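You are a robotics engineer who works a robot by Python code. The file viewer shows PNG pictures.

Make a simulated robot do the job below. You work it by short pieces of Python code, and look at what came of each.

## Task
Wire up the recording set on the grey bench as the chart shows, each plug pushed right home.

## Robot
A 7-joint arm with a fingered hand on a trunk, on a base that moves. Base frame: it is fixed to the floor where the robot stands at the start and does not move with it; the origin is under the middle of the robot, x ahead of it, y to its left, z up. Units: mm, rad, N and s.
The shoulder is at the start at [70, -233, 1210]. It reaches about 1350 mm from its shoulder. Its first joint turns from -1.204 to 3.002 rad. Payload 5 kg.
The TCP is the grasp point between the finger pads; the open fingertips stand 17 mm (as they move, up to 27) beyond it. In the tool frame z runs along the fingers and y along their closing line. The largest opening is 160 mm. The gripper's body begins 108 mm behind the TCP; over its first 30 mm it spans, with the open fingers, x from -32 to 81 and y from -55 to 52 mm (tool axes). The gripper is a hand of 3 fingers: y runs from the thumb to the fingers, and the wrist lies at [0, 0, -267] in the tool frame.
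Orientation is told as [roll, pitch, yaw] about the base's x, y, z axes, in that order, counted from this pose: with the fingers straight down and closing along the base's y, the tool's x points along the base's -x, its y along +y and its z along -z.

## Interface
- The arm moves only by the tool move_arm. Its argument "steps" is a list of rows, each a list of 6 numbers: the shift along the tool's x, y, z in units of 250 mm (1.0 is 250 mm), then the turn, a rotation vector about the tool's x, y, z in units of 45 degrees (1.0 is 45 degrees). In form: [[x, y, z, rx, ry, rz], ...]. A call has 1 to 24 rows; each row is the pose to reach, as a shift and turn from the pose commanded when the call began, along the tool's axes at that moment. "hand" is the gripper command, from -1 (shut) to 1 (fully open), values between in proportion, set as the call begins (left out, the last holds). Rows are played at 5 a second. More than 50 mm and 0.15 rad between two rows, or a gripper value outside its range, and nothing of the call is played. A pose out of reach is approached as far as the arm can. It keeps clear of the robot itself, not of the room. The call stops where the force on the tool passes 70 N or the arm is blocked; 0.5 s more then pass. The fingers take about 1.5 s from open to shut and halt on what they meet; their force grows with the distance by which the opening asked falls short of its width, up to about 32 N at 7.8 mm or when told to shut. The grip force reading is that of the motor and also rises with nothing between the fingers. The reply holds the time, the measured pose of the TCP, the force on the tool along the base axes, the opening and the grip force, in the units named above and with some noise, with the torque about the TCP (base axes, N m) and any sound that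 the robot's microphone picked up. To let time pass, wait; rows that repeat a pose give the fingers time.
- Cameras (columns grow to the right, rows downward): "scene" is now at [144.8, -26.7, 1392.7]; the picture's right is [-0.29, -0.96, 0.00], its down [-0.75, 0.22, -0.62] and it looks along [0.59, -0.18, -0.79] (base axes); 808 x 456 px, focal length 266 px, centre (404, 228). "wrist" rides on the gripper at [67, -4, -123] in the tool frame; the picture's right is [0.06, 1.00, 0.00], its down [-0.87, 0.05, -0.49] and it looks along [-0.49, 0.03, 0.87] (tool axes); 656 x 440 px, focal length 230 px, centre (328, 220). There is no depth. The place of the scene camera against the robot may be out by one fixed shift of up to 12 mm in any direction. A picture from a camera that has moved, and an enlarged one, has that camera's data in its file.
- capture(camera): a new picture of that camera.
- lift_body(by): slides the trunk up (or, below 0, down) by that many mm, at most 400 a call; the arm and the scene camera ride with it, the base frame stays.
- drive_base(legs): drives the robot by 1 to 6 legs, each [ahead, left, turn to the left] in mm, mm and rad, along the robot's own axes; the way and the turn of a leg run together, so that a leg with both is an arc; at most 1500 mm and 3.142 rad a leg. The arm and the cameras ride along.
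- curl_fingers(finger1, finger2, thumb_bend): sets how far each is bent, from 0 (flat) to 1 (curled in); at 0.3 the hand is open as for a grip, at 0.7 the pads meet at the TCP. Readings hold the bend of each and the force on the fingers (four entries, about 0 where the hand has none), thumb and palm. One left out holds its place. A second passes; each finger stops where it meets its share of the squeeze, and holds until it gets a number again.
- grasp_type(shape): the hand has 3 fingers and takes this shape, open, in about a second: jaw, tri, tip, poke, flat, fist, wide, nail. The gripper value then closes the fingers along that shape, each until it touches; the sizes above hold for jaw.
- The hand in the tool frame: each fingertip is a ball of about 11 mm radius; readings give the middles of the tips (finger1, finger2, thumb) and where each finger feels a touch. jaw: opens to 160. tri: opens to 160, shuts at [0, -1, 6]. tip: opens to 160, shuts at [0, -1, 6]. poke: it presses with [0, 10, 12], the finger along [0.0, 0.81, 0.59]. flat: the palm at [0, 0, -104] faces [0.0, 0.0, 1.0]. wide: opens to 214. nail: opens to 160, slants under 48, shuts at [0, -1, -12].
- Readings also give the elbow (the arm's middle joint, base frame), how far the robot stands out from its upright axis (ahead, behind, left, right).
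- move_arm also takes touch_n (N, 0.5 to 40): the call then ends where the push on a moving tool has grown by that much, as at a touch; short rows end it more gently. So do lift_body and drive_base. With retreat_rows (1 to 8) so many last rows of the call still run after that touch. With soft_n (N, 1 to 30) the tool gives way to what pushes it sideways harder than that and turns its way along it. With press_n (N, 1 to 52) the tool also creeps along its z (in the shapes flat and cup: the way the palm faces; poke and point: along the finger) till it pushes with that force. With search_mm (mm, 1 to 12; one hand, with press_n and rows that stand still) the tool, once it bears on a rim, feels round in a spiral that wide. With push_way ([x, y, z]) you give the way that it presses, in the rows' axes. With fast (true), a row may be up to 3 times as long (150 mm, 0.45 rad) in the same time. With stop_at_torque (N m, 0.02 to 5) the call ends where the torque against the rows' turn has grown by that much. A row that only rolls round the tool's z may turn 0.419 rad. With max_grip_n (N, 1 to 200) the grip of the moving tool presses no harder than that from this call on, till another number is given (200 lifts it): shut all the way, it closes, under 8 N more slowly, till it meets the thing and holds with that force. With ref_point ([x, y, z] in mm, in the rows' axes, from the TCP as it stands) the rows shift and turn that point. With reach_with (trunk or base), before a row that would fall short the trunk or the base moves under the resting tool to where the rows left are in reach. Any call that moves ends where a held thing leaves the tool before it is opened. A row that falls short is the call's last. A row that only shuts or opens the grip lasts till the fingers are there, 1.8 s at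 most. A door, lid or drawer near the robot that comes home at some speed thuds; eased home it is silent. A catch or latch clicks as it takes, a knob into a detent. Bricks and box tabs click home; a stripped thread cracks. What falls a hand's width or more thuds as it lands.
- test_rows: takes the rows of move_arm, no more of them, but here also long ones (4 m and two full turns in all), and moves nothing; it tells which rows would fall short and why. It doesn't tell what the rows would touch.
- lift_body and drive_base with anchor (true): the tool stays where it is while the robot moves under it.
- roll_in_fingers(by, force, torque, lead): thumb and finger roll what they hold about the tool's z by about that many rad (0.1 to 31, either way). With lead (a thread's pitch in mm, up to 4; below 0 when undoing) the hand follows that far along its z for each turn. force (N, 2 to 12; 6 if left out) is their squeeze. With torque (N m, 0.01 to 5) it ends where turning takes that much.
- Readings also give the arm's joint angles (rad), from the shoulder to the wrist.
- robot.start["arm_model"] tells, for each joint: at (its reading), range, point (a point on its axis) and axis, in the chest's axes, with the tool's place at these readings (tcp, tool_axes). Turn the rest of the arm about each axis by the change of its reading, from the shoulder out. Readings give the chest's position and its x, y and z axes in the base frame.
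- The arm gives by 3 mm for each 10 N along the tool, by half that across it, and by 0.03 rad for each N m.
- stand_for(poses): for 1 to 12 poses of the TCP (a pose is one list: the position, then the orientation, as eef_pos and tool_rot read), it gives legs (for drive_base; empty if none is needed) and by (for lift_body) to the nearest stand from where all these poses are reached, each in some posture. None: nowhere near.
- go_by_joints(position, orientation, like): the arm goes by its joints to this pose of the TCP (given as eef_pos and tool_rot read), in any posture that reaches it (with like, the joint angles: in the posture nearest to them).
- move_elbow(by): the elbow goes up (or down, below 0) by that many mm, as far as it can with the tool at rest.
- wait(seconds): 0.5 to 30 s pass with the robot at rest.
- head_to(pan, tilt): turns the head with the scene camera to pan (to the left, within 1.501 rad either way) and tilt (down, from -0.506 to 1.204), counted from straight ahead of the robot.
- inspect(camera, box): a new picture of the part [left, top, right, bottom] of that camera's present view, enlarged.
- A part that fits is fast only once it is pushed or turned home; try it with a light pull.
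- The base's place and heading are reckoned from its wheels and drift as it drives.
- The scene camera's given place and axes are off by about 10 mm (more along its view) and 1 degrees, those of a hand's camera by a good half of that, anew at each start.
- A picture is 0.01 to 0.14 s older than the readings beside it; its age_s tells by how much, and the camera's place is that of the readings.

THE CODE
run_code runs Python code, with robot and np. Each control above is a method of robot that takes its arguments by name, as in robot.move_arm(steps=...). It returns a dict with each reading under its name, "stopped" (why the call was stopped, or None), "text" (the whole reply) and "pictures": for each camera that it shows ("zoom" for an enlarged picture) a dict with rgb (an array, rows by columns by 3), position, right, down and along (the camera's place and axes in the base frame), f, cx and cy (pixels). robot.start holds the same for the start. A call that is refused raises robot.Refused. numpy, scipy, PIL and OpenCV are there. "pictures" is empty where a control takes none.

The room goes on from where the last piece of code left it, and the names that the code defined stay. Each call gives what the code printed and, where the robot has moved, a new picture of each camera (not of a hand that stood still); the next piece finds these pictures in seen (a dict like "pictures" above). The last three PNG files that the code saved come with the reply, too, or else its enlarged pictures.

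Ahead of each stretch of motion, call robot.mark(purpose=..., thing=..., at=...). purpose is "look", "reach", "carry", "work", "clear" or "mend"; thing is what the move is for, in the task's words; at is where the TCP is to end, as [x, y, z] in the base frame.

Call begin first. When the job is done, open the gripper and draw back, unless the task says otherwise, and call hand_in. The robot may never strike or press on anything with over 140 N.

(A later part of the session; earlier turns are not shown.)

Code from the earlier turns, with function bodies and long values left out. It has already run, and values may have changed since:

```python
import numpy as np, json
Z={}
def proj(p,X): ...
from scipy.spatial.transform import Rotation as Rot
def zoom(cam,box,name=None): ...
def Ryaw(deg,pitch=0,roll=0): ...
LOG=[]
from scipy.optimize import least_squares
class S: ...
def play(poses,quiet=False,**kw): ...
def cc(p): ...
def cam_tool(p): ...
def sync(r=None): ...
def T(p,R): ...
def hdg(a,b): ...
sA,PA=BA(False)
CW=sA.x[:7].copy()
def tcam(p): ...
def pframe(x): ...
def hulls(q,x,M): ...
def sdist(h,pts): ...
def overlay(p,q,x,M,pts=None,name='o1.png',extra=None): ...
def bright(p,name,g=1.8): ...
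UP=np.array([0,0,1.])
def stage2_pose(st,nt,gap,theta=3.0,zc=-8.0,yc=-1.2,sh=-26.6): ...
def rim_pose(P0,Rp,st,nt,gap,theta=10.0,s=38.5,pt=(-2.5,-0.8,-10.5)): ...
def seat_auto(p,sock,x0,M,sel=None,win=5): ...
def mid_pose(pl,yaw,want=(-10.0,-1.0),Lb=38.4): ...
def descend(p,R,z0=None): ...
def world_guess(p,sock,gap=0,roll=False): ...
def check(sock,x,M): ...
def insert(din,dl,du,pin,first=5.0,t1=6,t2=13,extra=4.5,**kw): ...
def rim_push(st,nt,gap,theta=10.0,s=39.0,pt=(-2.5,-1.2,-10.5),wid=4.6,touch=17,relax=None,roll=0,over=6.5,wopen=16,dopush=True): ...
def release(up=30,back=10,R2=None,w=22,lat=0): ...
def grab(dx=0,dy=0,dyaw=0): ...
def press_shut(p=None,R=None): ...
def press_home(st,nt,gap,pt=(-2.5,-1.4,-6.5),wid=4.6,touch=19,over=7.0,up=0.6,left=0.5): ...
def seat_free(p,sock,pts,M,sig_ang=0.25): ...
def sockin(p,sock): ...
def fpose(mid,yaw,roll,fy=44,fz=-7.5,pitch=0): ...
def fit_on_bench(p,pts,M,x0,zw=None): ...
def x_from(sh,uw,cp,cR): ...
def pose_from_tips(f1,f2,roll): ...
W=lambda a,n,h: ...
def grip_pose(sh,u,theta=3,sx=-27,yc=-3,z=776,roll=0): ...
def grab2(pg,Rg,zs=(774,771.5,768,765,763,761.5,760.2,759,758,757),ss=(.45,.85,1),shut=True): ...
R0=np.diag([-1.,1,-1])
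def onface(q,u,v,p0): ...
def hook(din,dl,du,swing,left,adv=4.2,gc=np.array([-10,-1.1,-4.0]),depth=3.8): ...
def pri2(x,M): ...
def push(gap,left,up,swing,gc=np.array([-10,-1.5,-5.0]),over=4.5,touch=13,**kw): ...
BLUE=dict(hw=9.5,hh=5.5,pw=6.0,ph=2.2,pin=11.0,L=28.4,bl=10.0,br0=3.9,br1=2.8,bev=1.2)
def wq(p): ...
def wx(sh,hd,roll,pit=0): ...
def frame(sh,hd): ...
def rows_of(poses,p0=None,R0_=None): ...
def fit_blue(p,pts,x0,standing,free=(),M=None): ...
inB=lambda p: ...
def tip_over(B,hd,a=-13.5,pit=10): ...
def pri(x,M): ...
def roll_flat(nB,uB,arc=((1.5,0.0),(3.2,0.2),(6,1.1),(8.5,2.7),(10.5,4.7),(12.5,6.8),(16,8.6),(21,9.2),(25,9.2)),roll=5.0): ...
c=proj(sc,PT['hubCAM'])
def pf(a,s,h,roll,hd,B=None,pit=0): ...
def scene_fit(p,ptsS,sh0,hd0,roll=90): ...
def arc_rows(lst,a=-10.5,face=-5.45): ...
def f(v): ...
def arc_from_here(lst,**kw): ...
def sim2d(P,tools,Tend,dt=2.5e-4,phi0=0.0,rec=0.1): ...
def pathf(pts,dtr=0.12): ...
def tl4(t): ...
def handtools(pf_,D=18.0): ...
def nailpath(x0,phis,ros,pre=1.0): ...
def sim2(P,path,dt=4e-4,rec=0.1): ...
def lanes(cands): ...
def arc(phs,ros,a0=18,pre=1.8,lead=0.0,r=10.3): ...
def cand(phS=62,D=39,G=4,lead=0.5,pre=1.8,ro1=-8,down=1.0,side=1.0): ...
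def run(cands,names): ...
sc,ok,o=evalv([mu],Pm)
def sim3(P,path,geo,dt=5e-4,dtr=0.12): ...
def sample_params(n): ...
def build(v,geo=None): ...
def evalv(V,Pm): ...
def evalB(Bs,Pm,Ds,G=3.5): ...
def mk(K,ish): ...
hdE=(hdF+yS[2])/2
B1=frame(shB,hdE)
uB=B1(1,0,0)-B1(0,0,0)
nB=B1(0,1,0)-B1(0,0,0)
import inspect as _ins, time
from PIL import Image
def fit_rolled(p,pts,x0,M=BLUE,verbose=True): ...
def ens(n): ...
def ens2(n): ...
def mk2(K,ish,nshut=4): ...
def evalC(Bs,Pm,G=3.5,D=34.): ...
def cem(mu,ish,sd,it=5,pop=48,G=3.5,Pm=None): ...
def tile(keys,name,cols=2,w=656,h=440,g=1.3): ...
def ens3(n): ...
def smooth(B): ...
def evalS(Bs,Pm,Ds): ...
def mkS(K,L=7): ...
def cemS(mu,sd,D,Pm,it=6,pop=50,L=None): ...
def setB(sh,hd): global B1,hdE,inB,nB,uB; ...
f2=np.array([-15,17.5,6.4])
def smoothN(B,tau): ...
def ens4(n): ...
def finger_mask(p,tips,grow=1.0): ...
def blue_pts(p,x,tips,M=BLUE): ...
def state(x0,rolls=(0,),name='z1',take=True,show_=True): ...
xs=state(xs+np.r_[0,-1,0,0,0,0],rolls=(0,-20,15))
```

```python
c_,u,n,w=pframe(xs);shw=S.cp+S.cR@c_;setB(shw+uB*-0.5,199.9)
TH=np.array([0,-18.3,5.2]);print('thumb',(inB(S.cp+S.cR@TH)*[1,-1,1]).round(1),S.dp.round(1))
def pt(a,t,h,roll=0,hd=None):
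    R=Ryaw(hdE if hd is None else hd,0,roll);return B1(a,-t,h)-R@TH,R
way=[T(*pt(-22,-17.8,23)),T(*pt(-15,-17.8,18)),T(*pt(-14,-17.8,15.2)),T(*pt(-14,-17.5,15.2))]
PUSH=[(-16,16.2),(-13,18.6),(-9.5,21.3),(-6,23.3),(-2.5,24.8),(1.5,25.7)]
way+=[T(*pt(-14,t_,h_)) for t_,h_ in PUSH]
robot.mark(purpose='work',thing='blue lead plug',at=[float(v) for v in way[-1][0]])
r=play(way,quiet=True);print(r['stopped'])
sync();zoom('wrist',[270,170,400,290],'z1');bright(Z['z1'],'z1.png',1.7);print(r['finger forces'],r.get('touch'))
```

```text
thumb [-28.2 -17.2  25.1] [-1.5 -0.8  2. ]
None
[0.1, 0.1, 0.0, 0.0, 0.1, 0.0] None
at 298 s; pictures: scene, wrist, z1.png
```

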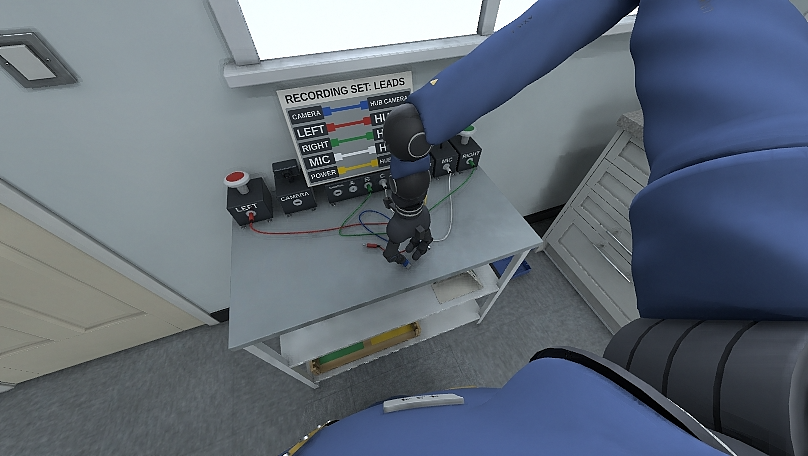

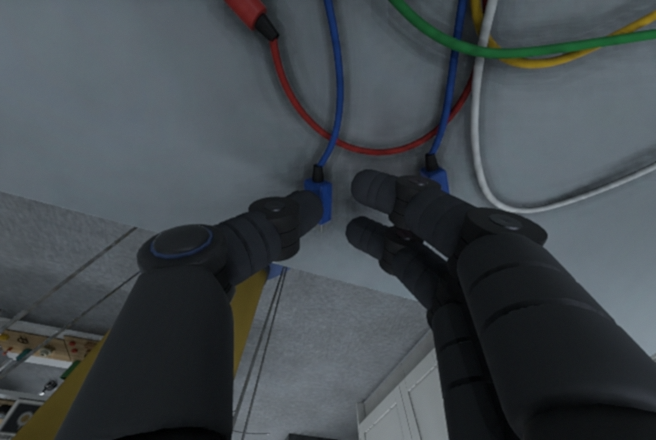

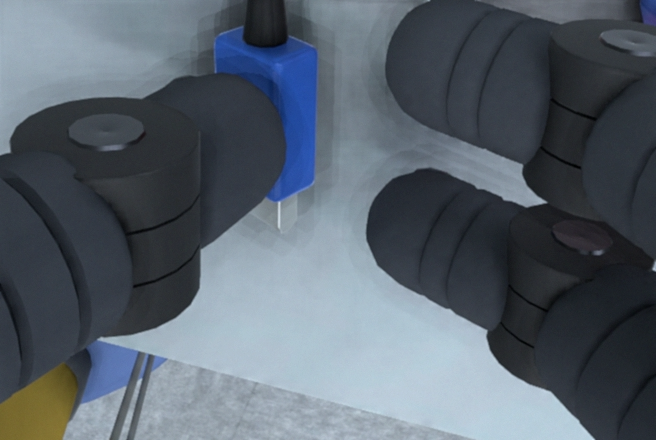

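```python
pts=dict(body=np.array([(216,38),(216,55),(216,68),(228,32),(240,27),(295,38),(308,45),(317,53),(317,90),(316,140),(315,178),(300,190),(283,200)],float),pin=np.array([(297,200),(297,220),(283,231),(268,224),(256,216)],float))
for r0 in (0.5,0.9,1.3):
    sh_,hd_,x_=fit_rolled(Z['z1'],pts,np.r_[-14,-10,22,0,0,r0])
    if r0==0.9: xs=x_
xs=state(xs,take=False);print('thumb',(inB(S.cp+S.cR@TH)*[1,-1,1]).round(1))
```

```text
shoulder [ 486.9 -151.9  770.9] hdg 202.4 cost 6.2 tool [-15.1 -10.5  21.6] [-2.4  3.1 47.9] wide axis tilt from level 47.8
shoulder [ 486.9 -151.9  770.8] hdg 202.4 cost 6.2 tool [-15.1 -10.5  21.6] [-2.4  3.1 47.9] wide axis tilt from level 47.8
shoulder [ 486.9 -151.9  770.9] hdg 202.4 cost 6.2 tool [-15.1 -10.5  21.6] [-2.4  3.1 47.9] wide axis tilt from level 47.8
plug mid a,t,h [-11.9   8.7  10.8] PHI 44.0 hd 202.4 cost 0.1 | f2 nominal [ 1.4 37.4 26. ] read [ 1.4 36.6 26.6] F [0.1, 0.1, 0.0, 0.0, 0.1, 0.0]
thumb [-13.5   1.6  27.2]
at 298 s; pictures: o1.png
```

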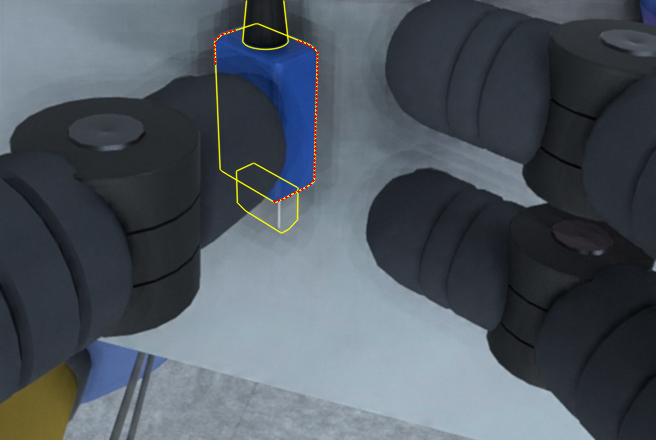

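```python
P0,Rp=S.p.copy(),S.R.copy()
way=[(P0-nB*a+UP*b,Rp) for a,b in [(3.4,0),(7.4,-.2),(11.4,-.6),(14.4,-1.7),(16.4,-3.2)]]
robot.mark(purpose='work',thing='blue lead plug',at=[float(v) for v in way[-1][0]])
r=play(way,quiet=True);print(r['stopped'])
sync();zoom('wrist',[270,150,400,270],'z1');bright(Z['z1'],'z1.png',1.7);print(r['finger forces'],r.get('touch'));print('thumb',(inB(S.cp+S.cR@TH)*[1,-1,1]).round(1))
sc=cc(robot.capture(camera='scene')['pictures']['scene']);c=proj(sc,B1(-14,-15,5));zoom('scene',[c[0]-22,c[1]-22,c[0]+38,c[1]+14],'zs');bright(Z['zs'],'zs.png',1.3)
```

```text
None
[0.1, 0.1, 0.0, 0.0, 0.0, 0.1] None
thumb [-13.7  18.4  22.1]
Traceback (most recent call last):
  File "code221", line 6, in <module>
    sc=cc(robot.capture(camera='scene')['pictures']['scene']);c=proj(sc,B1(-14,-15,5));zoom('scene',[c[0]-22,c[1]-22,c[0]+38,c[1]+14],'zs');bright(Z['zs'],'zs.png',1.3)
  File "code17", line 30, in cc
    def cc(p): return corr(p,CS if is_scene(p) else CW)
                      ~~~~^^^^^^^^^^^^^^^^^^^^^^^^^^^^^
  File "code16", line 48, in corr
    R2=Rm@Rot.from_rotvec(c[:3]).as_matrix()
                          ~^^^^
KeyError: slice(None, 3, None)
at 299 s; pictures: scene, wrist, z1.png
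```

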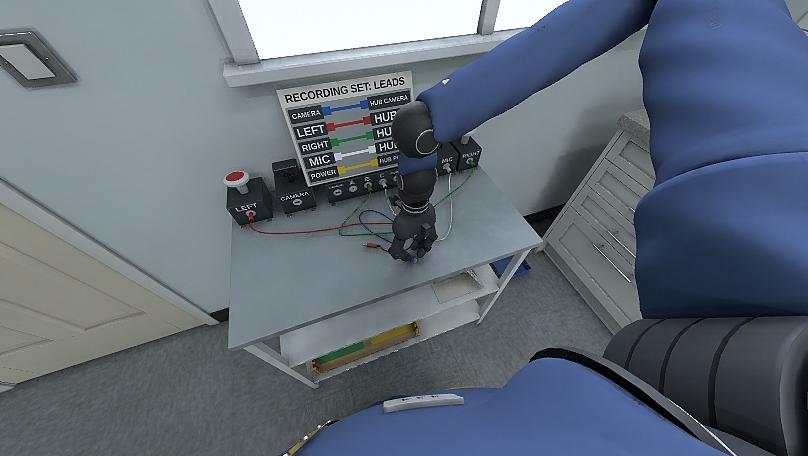

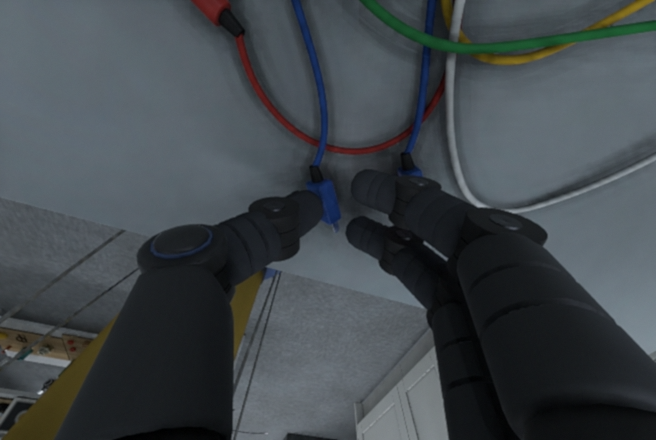

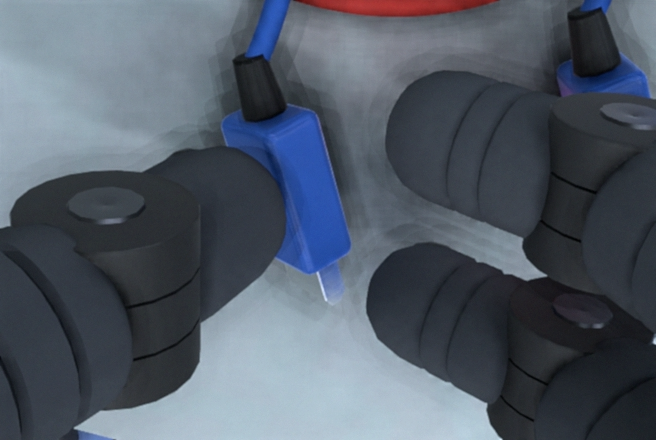

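```python
import linecache,re,types
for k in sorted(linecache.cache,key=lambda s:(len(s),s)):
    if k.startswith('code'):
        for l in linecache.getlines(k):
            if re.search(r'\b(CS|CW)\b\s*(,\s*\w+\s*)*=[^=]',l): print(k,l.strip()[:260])
used={}
def names(co):
    s=set(co.co_names)
    for c in co.co_consts:
        if isinstance(c,types.CodeType): s|=names(c)
    return s
for k,f in list(globals().items()):
    if isinstance(f,types.FunctionType) and f.__code__.co_filename.startswith('code'):
        for nm in names(f.__code__):
            if nm in globals() and not callable(globals()[nm]) and not isinstance(globals()[nm],types.ModuleType): used.setdefault(nm,[]).append(k)
print({k:v[:4] for k,v in used.items()})
print(CW)
```

```text
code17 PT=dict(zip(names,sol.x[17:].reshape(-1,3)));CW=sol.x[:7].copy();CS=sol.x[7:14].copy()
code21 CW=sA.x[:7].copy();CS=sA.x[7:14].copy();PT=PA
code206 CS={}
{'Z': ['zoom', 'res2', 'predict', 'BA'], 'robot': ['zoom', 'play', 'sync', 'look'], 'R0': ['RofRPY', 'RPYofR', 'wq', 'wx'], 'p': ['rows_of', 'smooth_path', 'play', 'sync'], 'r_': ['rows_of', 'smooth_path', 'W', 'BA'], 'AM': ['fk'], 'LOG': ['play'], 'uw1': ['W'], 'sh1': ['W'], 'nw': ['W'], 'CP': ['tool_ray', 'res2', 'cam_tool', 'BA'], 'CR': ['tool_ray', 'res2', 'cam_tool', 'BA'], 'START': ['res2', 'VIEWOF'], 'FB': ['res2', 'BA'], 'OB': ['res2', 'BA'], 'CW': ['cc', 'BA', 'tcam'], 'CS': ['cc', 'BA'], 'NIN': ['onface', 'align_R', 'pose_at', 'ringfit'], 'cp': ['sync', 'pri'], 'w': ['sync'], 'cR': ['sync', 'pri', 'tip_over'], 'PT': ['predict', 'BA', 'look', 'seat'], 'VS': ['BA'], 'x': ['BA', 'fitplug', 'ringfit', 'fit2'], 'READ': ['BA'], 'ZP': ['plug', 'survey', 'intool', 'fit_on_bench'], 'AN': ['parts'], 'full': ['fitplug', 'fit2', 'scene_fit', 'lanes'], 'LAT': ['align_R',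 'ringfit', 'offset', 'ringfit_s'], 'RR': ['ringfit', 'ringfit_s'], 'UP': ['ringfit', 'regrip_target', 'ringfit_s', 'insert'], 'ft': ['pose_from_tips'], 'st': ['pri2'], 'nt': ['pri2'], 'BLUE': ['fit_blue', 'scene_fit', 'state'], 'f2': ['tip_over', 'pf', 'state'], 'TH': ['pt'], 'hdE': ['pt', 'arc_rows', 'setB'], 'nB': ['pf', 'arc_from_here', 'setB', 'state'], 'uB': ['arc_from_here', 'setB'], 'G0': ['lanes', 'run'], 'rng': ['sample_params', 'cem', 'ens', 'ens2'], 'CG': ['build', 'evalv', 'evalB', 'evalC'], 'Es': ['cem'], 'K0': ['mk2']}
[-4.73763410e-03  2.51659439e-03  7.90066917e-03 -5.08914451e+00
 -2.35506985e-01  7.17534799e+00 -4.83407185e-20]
at 299 s; pictures: none, as the robot has not moved
```

```python
print(sA.x[:7],np.allclose(sA.x[:7],CW));CS=sA.x[7:14].copy();print(CS)
pts=dict(body=np.array([(224,119),(223,135),(226,145),(236,110),(293,106),(314,111),(322,130),(335,185),(350,243),(349,253),(335,264),(315,273),(298,270),(278,258)],float),pin=np.array([(319,280),(326,302),(338,303),(344,290),(339,268)],float))
for r0 in (1.3,0.9):
    sh_,hd_,xs=fit_rolled(Z['z1'],pts,np.r_[-14,-3,18,-.3,0,r0])
c_,u,n,w=pframe(xs);print('mid',(inB(S.cp+S.cR@(c_-14*u))*[1,-1,1]).round(1),'thumb in plug frame',[(round((TH-c_)@v,1)) for v in (u,n,w)])
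sc=cc(robot.capture(camera='scene')['pictures']['scene']);c=proj(sc,B1(-14,-15,5));zoom('scene',[c[0]-25,c[1]-25,c[0]+40,c[1]+14],'zs');bright(Z['zs'],'zs.png',1.3)
```

```text
[-4.73763410e-03  2.51659439e-03  7.90066917e-03 -5.08914451e+00
 -2.35506985e-01  7.17534799e+00 -4.83407185e-20] True
[-2.92953358e-03  9.67485394e-03 -2.72188832e-03  2.13272136e+00
 -4.75800203e+00 -1.59244494e+01 -1.05099285e-04]
shoulder [ 497.6 -173.7  769.5] hdg 217.7 cost 28.7 tool [-12.6  -3.1  17.8] [-17.9   2.   55.7] wide axis tilt from level 55.4
shoulder [ 497.6 -173.7  769.5] hdg 217.7 cost 28.7 tool [-12.6  -3.1  17.8] [-17.9   2.   55.7] wide axis tilt from level 55.4
mid [-14.3  29.2  10. ] thumb in plug frame [np.float64(-17.1), np.float64(3.9), np.float64(15.5)]
at 299 s; pictures: o1.png, zs.png
```

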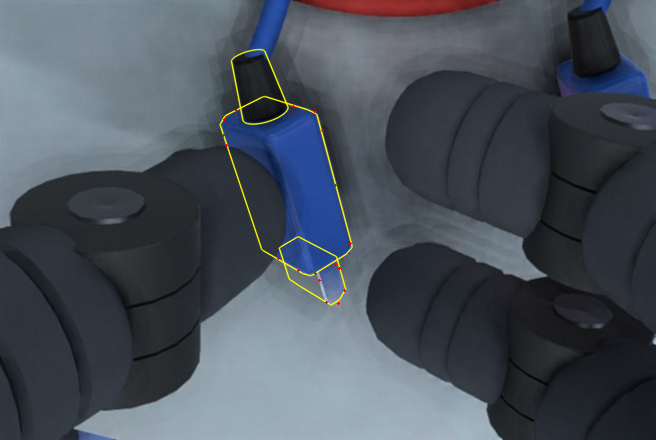

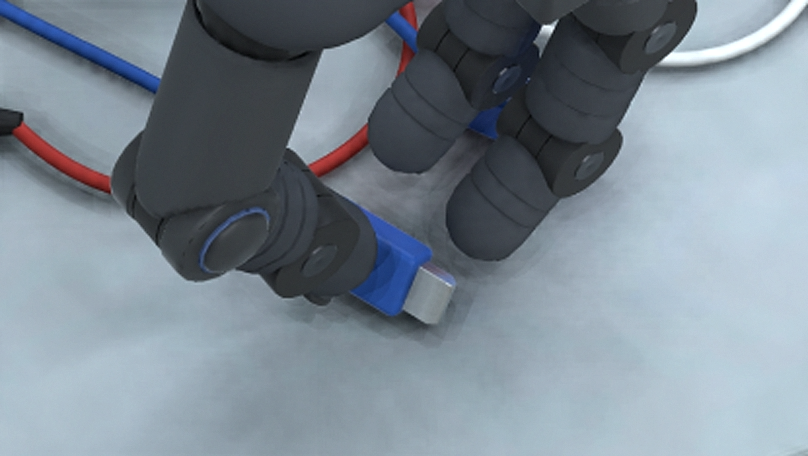

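```python
zoom('wrist',[375,135,455,205],'z2');bright(Z['z2'],'z2.png',1.8)
sc=cc(robot.capture(camera='scene')['pictures']['scene']);c=proj(sc,np.array([620,-120,760.]));zoom('scene',[c[0]-60,c[1]-30,c[0]+70,c[1]+45],'zs');bright(Z['zs'],'zs.png',1.2)
pw=robot.capture(camera='wrist')['pictures']['wrist'];Image.fromarray(np.clip(pw['rgb']*1.7,0,255).astype(np.uint8)).resize((1312,880)).save('w.png')
```

```text
at 299 s; pictures: z2.png, zs.png, w.png
```

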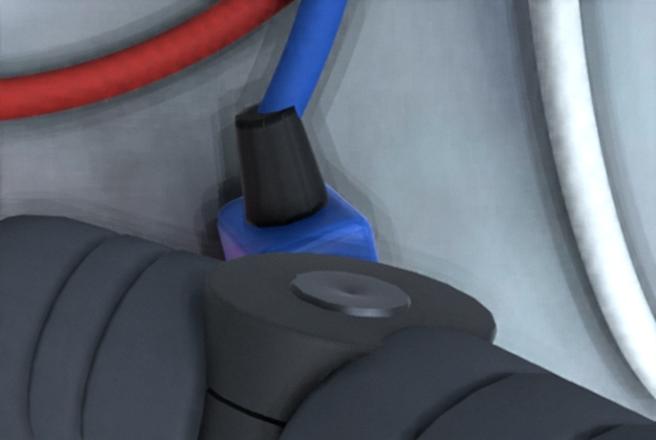

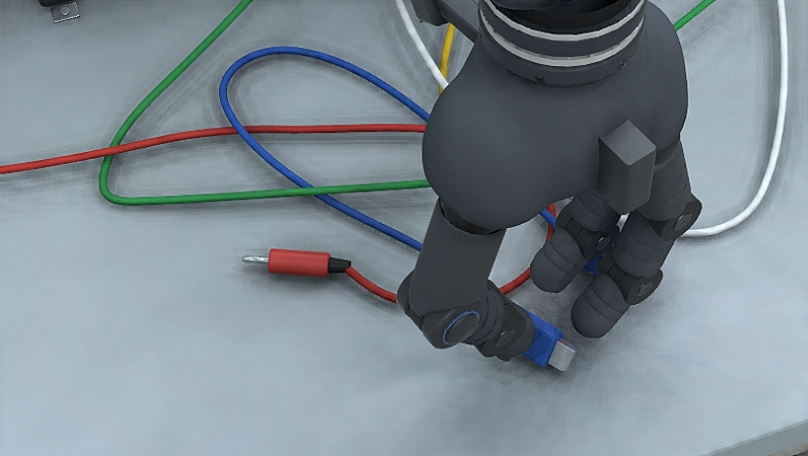

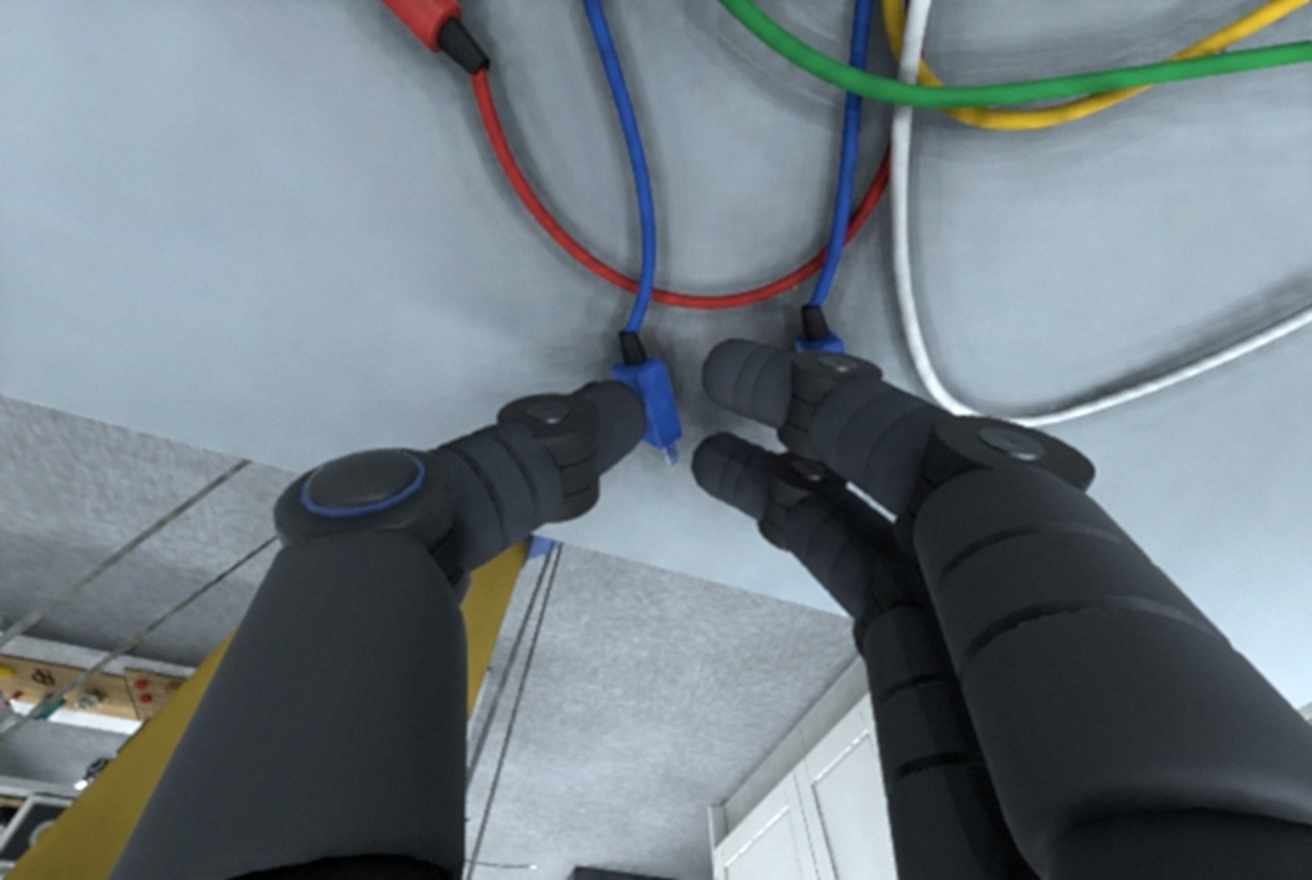

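```python
for i,r_ in enumerate(LOG):
    if r_.get('shape')=='nail' and (r_['gripper_force']<2 or i%6==0):
        ft=np.array(r_['fingertips']);s=''
        for j,tt in enumerate(r_.get('touch') or []):
            if tt is not None:
                d=np.array(tt)-ft[j];s+=f" T{j}:{tt} ang {np.degrees(np.arctan2(d[1]*(1 if j==2 else -1),d[2])):.0f} r {np.hypot(d[1],d[2]):.1f}"
        print(i,'w',r_['width'],'g',r_['gripper_force'],'z',round(r_['eef_pos'][2],1),ft.tolist(),r_['bend'],s)
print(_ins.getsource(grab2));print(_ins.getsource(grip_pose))
```

```text
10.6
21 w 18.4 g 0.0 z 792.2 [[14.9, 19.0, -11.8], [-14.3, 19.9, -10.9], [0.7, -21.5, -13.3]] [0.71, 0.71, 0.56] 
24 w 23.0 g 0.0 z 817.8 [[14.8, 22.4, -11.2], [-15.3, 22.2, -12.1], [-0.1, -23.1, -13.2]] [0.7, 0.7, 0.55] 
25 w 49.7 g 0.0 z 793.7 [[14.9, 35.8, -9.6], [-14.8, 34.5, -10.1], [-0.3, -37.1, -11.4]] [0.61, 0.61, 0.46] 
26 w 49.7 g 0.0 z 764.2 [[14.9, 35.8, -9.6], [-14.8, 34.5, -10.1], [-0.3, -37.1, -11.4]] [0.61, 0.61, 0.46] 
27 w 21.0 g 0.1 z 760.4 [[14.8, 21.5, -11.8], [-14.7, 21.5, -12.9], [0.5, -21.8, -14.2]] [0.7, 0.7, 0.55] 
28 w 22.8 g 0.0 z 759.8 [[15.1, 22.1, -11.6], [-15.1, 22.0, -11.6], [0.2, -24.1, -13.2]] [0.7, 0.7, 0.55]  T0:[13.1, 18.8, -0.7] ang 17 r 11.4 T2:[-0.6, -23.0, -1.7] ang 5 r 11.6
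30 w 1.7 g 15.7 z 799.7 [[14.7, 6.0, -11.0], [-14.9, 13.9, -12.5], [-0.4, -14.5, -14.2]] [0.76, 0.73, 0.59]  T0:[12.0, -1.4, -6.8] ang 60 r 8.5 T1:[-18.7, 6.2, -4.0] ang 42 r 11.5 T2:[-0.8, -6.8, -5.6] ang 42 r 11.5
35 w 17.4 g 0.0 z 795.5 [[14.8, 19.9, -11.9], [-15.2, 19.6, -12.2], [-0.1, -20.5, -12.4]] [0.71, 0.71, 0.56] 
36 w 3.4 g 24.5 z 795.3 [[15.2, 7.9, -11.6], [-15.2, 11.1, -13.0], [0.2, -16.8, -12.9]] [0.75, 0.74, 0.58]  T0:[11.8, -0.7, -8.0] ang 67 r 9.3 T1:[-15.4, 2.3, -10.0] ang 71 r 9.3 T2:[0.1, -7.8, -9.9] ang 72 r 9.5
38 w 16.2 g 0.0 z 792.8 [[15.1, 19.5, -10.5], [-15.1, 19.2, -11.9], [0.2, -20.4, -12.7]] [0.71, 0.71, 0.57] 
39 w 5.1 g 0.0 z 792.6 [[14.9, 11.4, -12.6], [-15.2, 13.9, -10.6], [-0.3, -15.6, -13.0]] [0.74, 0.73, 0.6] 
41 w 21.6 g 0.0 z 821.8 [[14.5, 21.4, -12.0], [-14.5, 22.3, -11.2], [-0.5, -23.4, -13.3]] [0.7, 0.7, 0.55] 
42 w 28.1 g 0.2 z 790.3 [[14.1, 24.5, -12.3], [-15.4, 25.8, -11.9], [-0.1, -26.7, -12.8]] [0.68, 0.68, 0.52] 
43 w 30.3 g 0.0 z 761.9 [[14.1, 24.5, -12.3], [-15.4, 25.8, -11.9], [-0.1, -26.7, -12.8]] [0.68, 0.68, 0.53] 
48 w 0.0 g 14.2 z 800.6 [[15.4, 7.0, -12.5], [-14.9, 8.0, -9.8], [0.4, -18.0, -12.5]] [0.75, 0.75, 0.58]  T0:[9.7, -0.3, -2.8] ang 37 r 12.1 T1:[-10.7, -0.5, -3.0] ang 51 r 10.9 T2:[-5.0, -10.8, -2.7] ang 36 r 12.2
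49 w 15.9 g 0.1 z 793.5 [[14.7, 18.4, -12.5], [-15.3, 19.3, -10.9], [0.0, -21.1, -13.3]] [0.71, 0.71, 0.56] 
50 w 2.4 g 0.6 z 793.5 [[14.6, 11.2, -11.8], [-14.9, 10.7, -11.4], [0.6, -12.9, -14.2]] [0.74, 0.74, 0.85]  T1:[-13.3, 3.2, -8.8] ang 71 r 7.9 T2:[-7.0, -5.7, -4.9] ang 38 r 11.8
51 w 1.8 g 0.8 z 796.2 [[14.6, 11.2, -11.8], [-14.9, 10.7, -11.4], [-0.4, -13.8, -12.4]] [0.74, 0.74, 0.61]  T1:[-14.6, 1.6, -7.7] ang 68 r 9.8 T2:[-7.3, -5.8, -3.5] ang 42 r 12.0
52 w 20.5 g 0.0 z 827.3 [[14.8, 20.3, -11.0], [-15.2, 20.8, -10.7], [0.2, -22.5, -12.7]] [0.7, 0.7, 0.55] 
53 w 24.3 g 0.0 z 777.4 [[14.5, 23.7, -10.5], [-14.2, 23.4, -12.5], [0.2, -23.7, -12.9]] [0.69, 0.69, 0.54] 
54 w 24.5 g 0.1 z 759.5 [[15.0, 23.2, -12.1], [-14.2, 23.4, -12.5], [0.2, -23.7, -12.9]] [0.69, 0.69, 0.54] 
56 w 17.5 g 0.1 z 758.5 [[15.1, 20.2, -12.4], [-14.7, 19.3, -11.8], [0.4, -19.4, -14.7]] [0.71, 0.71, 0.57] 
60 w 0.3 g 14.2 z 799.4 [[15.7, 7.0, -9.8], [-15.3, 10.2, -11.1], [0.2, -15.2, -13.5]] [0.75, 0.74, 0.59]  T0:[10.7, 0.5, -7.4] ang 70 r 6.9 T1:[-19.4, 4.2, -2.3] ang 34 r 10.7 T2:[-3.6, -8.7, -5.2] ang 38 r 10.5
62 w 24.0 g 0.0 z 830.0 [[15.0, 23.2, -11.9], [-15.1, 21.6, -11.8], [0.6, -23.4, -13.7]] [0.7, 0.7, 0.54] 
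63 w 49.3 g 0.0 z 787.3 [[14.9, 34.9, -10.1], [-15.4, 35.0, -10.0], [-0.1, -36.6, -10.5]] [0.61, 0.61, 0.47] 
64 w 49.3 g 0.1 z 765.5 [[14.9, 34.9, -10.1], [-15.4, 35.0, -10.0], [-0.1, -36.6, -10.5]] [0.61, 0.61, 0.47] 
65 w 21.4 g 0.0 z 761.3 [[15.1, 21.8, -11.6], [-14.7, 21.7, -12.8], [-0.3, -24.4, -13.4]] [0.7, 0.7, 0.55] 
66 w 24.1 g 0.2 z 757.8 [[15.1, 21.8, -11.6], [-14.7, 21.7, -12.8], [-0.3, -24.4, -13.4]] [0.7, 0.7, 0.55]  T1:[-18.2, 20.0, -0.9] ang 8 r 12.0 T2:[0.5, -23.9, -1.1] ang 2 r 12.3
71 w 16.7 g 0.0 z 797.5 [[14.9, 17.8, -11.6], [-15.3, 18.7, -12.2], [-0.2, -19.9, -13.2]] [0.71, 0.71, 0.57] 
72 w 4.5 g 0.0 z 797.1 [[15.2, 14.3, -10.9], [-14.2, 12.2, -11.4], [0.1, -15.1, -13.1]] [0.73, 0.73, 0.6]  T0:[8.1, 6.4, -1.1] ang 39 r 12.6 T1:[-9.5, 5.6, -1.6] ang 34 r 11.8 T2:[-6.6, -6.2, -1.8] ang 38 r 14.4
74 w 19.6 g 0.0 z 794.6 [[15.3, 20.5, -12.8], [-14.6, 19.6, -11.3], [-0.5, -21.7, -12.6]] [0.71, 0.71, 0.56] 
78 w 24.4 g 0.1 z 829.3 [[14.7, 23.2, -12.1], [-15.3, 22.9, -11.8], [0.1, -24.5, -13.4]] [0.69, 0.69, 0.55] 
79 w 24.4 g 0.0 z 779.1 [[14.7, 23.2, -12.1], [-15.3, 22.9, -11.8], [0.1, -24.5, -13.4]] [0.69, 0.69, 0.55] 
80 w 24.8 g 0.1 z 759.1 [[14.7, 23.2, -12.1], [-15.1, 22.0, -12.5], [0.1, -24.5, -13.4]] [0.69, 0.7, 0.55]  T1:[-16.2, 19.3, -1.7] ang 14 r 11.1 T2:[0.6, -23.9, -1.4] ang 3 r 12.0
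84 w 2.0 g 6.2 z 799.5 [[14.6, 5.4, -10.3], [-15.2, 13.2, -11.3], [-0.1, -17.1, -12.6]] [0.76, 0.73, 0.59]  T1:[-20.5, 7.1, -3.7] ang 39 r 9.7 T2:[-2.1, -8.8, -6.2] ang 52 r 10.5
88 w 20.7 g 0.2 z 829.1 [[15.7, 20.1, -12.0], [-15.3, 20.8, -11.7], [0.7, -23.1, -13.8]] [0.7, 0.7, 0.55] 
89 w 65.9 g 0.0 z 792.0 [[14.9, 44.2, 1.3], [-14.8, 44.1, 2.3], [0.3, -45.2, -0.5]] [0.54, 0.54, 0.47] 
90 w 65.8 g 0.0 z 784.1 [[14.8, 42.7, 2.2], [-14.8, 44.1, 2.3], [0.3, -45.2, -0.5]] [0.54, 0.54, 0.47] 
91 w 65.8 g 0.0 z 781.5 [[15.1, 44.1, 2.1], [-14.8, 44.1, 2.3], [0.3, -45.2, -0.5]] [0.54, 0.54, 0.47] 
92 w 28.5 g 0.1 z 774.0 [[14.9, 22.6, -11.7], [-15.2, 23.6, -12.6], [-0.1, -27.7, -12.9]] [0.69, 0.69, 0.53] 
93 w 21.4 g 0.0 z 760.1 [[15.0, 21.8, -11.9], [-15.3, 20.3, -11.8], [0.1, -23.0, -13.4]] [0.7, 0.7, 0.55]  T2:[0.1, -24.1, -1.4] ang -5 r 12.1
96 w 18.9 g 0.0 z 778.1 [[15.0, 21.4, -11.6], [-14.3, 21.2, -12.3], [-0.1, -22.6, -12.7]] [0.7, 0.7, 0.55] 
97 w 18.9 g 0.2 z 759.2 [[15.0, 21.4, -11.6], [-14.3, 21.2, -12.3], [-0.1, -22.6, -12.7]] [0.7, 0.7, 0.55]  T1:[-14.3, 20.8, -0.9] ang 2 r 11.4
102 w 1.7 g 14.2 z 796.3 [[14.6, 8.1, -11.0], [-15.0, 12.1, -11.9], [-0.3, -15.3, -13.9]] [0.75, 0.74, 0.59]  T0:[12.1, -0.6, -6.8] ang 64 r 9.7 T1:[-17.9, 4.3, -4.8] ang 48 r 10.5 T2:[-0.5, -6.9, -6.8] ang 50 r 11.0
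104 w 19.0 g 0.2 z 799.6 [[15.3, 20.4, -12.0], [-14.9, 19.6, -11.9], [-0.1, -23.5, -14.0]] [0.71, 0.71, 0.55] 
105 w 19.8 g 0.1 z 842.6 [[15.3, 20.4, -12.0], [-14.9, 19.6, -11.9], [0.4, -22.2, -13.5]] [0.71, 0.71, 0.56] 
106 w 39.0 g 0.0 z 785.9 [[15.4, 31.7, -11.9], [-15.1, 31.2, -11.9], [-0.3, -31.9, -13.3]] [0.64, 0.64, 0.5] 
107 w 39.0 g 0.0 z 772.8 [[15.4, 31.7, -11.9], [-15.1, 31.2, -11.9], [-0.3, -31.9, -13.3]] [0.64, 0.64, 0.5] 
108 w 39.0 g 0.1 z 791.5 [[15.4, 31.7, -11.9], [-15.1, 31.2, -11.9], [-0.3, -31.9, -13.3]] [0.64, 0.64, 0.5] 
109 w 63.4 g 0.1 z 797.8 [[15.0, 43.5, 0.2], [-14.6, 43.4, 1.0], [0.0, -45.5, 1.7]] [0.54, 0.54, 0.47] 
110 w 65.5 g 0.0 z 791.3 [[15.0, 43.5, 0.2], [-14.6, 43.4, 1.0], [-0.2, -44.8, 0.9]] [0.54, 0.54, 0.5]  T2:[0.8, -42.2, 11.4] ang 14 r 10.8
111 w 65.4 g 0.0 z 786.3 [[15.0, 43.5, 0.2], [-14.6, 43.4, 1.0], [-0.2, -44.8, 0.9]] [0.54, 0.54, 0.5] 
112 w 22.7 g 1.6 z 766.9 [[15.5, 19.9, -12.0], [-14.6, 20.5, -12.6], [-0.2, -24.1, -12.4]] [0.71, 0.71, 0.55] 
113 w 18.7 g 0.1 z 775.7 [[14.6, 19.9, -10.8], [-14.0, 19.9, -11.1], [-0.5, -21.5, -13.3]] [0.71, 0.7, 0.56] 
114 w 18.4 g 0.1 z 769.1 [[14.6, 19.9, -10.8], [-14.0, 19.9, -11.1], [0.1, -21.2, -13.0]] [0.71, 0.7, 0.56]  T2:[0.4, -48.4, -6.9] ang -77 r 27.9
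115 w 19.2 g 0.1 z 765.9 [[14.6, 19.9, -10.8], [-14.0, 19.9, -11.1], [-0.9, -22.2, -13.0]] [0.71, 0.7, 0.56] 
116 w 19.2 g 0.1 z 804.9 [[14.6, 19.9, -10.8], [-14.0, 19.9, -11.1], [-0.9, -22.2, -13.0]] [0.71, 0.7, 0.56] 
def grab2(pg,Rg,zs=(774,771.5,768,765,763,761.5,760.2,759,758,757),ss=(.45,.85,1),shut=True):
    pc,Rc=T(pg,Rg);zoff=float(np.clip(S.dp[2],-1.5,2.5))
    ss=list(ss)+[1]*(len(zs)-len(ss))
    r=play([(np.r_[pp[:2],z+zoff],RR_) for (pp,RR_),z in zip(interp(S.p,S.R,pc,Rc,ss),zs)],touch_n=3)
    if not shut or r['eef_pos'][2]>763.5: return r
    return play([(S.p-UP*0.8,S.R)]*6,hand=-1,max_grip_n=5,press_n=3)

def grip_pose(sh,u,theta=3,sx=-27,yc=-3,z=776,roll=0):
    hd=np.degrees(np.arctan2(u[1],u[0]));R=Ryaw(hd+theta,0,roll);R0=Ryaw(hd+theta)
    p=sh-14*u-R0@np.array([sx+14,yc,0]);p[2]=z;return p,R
at 299 s; pictures: none, as the robot has not moved
```

```python
c_,u,n,w=pframe(xs);shw=S.cp+S.cR@c_;setB(shw,217.7);setB(B1(0,5.3,0),217.7)
S.dp=np.array([-.6,-.5,1.6])
a0,s0,h0=inB(S.cp+S.cR@f2);print(a0,s0,h0)
way=[T(*pf(a0,s0+6,h0+4,0,200)),T(*pf(a0-4,s0+16,33,1,203)),T(*pf(-3,-8,36,4,207)),T(*pf(-10,8,35,8,211)),T(*pf(-14,19,30,12,215)),T(*pf(-15,20.5,23.5,14,217.7))]
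for p_,R_ in way: print('thumb',inB(p_-S.dp+R_@TH).round(1),'f1',inB(p_-S.dp+R_@(f2*[-1,1,1])).round(1))
robot.mark(purpose='mend',thing='blue lead plug',at=[float(v) for v in way[-1][0]])
r=play(way+[way[-1]],quiet=True);print(r['stopped'],r['finger forces'])
print(sync(),S.dp.round(1));zoom('wrist',[300,150,430,270],'z1');bright(Z['z1'],'z1.png',1.7)
sc=cc(robot.capture(camera='scene')['pictures']['scene']);c=proj(sc,B1(-14,0,5));zoom('scene',[c[0]-25,c[1]-20,c[0]+30,c[1]+12],'zs');bright(Z['zs'],'zs.png',1.3)
```

```text
8.559804656575595 -24.271665747533632 20.774524571454663
thumb [-16.7  11.3  26. ] f1 [-20.  -27.4  24.8]
thumb [-19.1  22.6  33.6] f1 [-24.4 -15.9  33. ]
thumb [-24.5  24.4  34.7] f1 [-32.5 -13.6  36. ]
thumb [-29.1  41.6  31.2] f1 [-39.8   4.5  35. ]
thumb [-30.7  53.5  23.8] f1 [-43.9  17.6  30. ]
thumb [-30.1  55.5  16. ] f1 [-45.   20.5  23.6]
None [0.1, 0.0, 0.0, 0.0, 0.0, 0.0]
(array([ 493.5, -120.3,  783.8]), array([ 1.3780e+01,  1.1000e-01, -1.4249e+02])) [ 0.1 -0.5  3.2]
at 301 s; pictures: scene, wrist, z1.png, zs.png
```

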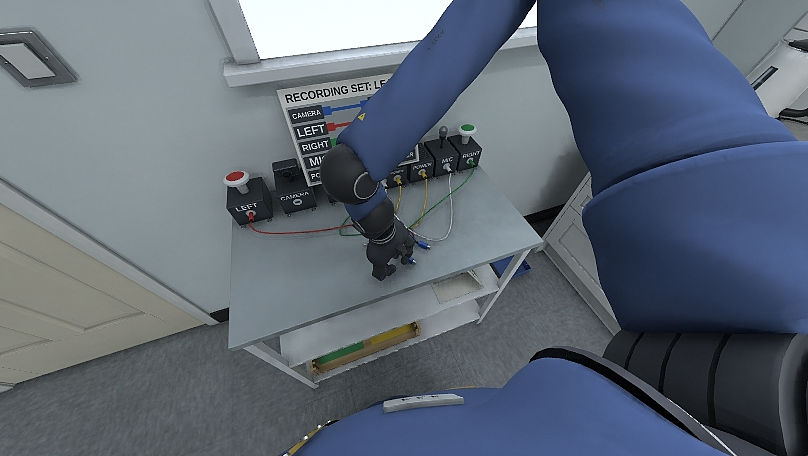

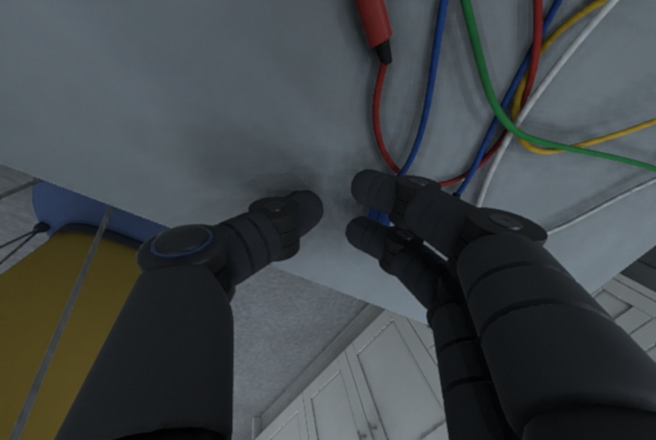

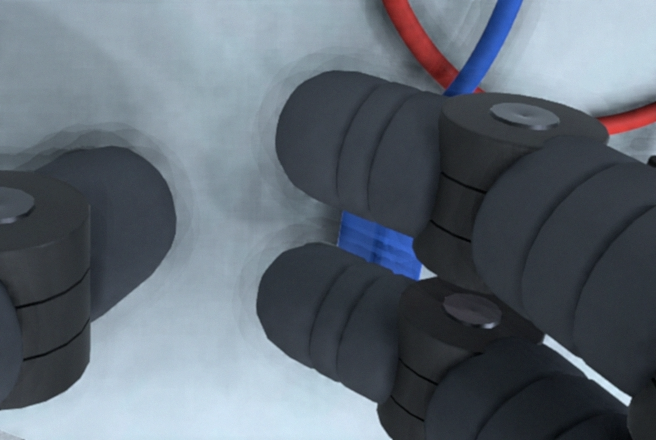

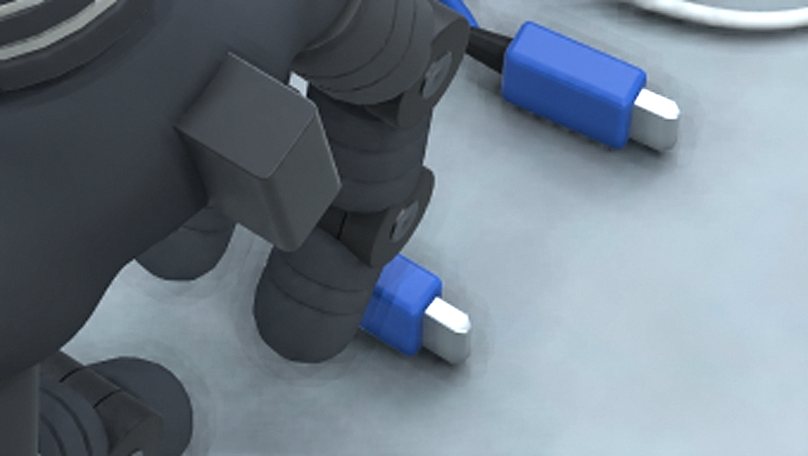

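```python
cp,cR=cam_tool(Z['z1']);q=tcam(Z['z1'])
def xblue(sh,hd,phi,cp,cR):
    u=cR.T@np.array([np.cos(np.radians(hd)),np.sin(np.radians(hd)),0]);x=np.r_[cR.T@(sh-cp),np.arctan2(-u[1],-u[0]),np.arcsin(u[2]),0.]
    _,u,n,w=pframe(x);nb=np.array([np.sin(np.radians(hd)),-np.cos(np.radians(hd)),0]);d=cR.T@(UP*np.cos(np.radians(phi))-nb*np.sin(np.radians(phi)))
    x[5]=np.arctan2(d@w,d@n);return x
P_=np.array([(344,213),(341,230),(338,246),(421.5,263),(419,278)],float)
s=least_squares(lambda y:np.r_[sdist(hulls(q,xblue(B1(0,y[0],8.2),hdE+y[1],y[2],cp,cR),BLUE)['body'],P_),y[1]/3,y[2]/2],[0.01,0.01,0.01],diff_step=None,x_scale=1,jac='3-point',method='trf')
for s_ in np.arange(-3,3.1,1): print(s_,sdist(hulls(q,xblue(B1(0,s_,8.2),hdE,0,cp,cR),BLUE)['body'],P_).round(1))
print('f2',inB(cp+cR@f2).round(1))
```

```text
-3.0 [ 25.   25.   25.2 -28.2 -27.2]
-2.0 [ 20.5  20.5  20.8 -23.6 -22.7]
-1.0 [ 15.9  16.   16.3 -19.  -18.1]
0.0 [ 11.3  11.5  11.8 -14.4 -13.6]
1.0 [ 6.7  6.9  7.3 -9.8 -9. ]
2.0 [ 2.1  2.3  2.8 -5.1 -4.4]
3.0 [-2.6 -2.3 -1.8 -0.5  0.3]
f2 [-14.4  20.9  21.7]
at 301 s; pictures: none, as the robot has not moved
```

```python
setB(B1(0,2.7,0),hdE)
class F: pass
F.cur=np.array([-14.6,-18.2,22.8,14.0])   # a, t, h, roll of finger2 as commanded now
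def fpath(lst,**kw):
    Rp=S.R.copy();c0=S.p+Rp@f2;rows=[]
    for k in lst:
        d=np.array(k,float)-F.cur;Rk=Rot.from_rotvec(uB*np.radians(d[3])).as_matrix()@Rp
        rows.append((c0+uB*d[0]-nB*d[1]+UP*d[2]-Rk@f2,Rk))
    F.cur=np.array(lst[-1],float);r=play(rows,quiet=True,**kw);print(r['stopped'],r['finger forces'],r.get('touch'),'w',r['width']);return r
def two(box=[300,150,430,270]):
    sync();zoom('wrist',box,'z1');bright(Z['z1'],'z1.png',1.7);print('f2 by camera',(inB(S.cp+S.cR@f2)*[1,-1,1]).round(1),'cmd',F.cur)
    sc=cc(robot.capture(camera='scene')['pictures']['scene']);c=proj(sc,B1(-10,-8,5));zoom('scene',[c[0]-16,c[1]-12,c[0]+16,c[1]+8],'zs');bright(Z['zs'],'zs.png',1.3)
PH1=[(-15,-21,22.0),(-15,-18.5,22.6),(-15,-15.8,24.1),(-15,-13,25.5),(-15,-10,26.5),(-15,-7,27.1),(-15,-3.3,27.6),(-14,.5,27.7),(-12.5,4.5,27.5)]
robot.mark(purpose='work',thing='blue lead plug',at=[float(v) for v in S.p-nB*44])
r=fpath([(a,t_+5.45,h_,14) for a,t_,h_ in PH1]);two()
```

```text
None [0.0, 0.0, 0.2, 0.0, 0.0, 0.0] None w 14.7
f2 by camera [-13.1  11.1  27.4] cmd [-12.5    9.95  27.5   14.  ]
at 303 s; pictures: scene, wrist, z1.png, zs.png
```

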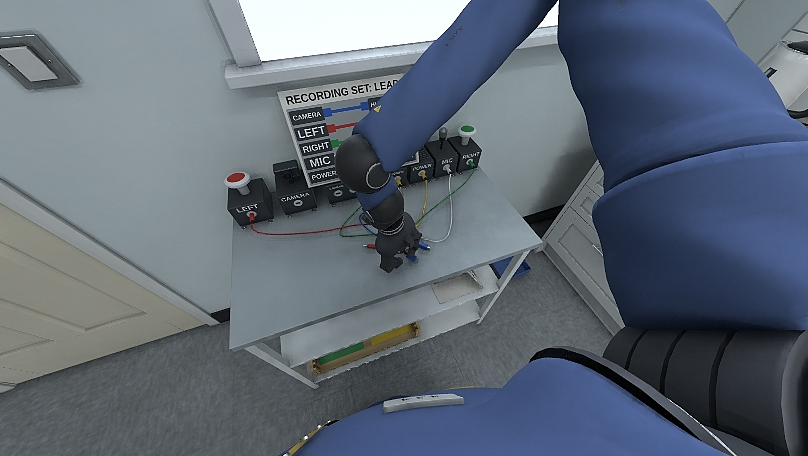

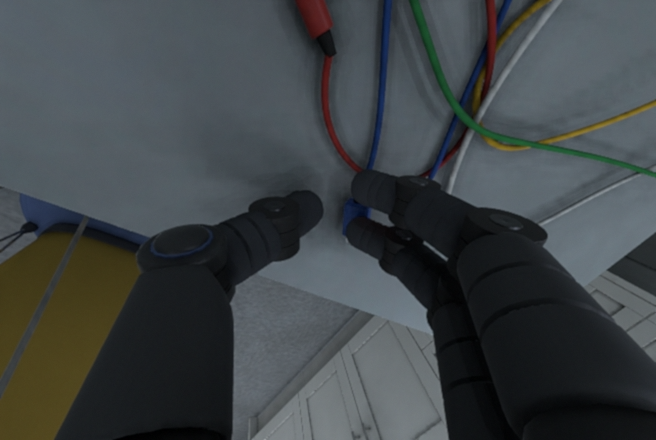

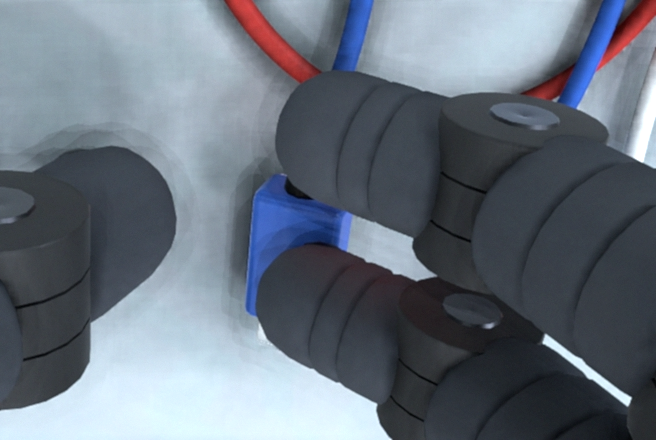

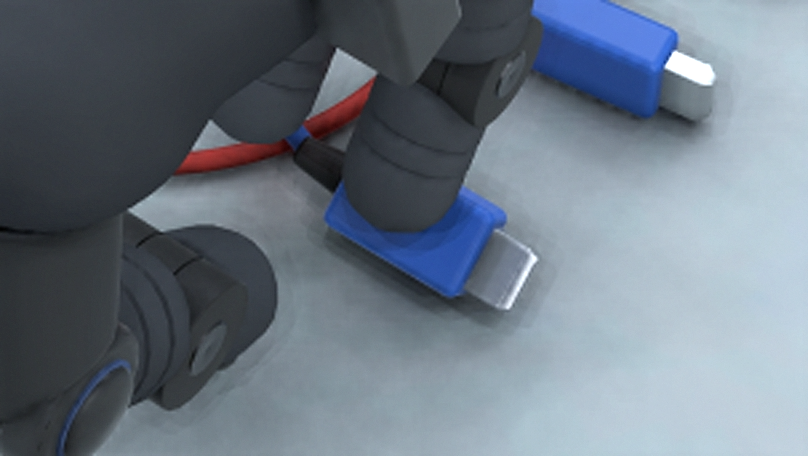

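```python
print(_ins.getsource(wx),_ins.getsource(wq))
def fitW(P_,y0,name='z1',pin=None,pri=(3,3)):
    p=Z[name];cp,cR=cam_tool(p);q=tcam(p)
    def X(y):
        ph=np.radians(y[3]);h=8.2*abs(np.cos(ph))+5.45*abs(np.sin(ph))-1.2*abs(np.sin(ph)*np.cos(ph));hd=hdE+y[2]
        return xblue(B1(y[0],-y[1],h+y[4])+14*np.array([np.cos(np.radians(hd)),np.sin(np.radians(hd)),0]),hd,y[3],cp,cR)
    f=lambda y:np.r_[sdist(hulls(q,X(y),BLUE)['body'],P_),sdist(hulls(q,X(y),BLUE)['pin'],pin) if pin is not None else [],(y[2]-y0[2])/pri[0],y[4]/.6]
    y0=np.r_[y0,0.];s=least_squares(lambda d:f(y0+d-100),np.full(5,100.),diff_step=5e-4,loss='soft_l1');y=y0+s.x-100;overlay(p,q,X(y),BLUE,dict(body=P_))
    ph=np.radians(y[3]);print('wrist: mid a,t',y[:2].round(1),'dhd',y[2].round(1),'PHI',y[3].round(1),'dh',y[4].round(1),'pivot t',round(y[1]-8.2*np.sin(ph)+5.45*np.cos(ph),1),'cost',round(s.cost,1));return y,X(y)
def fitS(body,pin,y0,name='zs'):
    p=Z[name];q=wq(p)
    def X(y):
        ph=np.radians(y[3]);h=8.2*abs(np.cos(ph))+5.45*abs(np.sin(ph))-1.2*abs(np.sin(ph)*np.cos(ph));hd=hdE+y[2]
        return xblue(B1(y[0],-y[1],h)+14*np.array([np.cos(np.radians(hd)),np.sin(np.radians(hd)),0]),hd,y[3],np.zeros(3),R0)
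    f=lambda y:np.r_[sdist(hulls(q,X(y),BLUE)['body'],np.array(body,float)),sdist(hulls(q,X(y),BLUE)['pin'],np.array(pin,float))]
    y0=np.array(y0,float);s=least_squares(lambda d:f(y0+d-100),np.full(4,100.),diff_step=5e-4,loss='soft_l1');y=y0+s.x-100;overlay(p,q,X(y),BLUE,dict(body=body,pin=pin),name='o2.png')
    ph=np.radians(y[3]);print('scene: mid a,t',y[:2].round(1),'dhd',y[2].round(1),'PHI',y[3].round(1),'pivot t',round(y[1]-8.2*np.sin(ph)+5.45*np.cos(ph),1),'cost',round(s.cost,1));return y
y,xs=fitW(np.array([(255,197),(252,230),(249,270),(246,308),(250,315),(262,186),(274,175),(283,174),(350,218),(349,235),(347,250)],float),[-14,11,0,60])
try: ys=fitS([(326,218),(333,202),(340,186),(332,227),(380,256),(440,292),(455,297),(464,186),(485,200),(505,214),(507,222)],[(480,300),(505,310),(512,306),(525,282),(537,258),(530,247),(510,235)],[-14,11,0,60])
except Exception as e: print(e)
```

```text
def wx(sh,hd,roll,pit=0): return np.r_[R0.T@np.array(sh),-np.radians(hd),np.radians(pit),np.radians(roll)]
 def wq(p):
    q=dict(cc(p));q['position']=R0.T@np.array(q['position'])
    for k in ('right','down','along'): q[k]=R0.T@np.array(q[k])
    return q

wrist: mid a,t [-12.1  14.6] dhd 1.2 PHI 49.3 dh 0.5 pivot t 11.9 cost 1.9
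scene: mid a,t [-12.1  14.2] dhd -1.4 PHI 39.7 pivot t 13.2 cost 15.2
at 303 s; pictures: o1.png, o2.png
```

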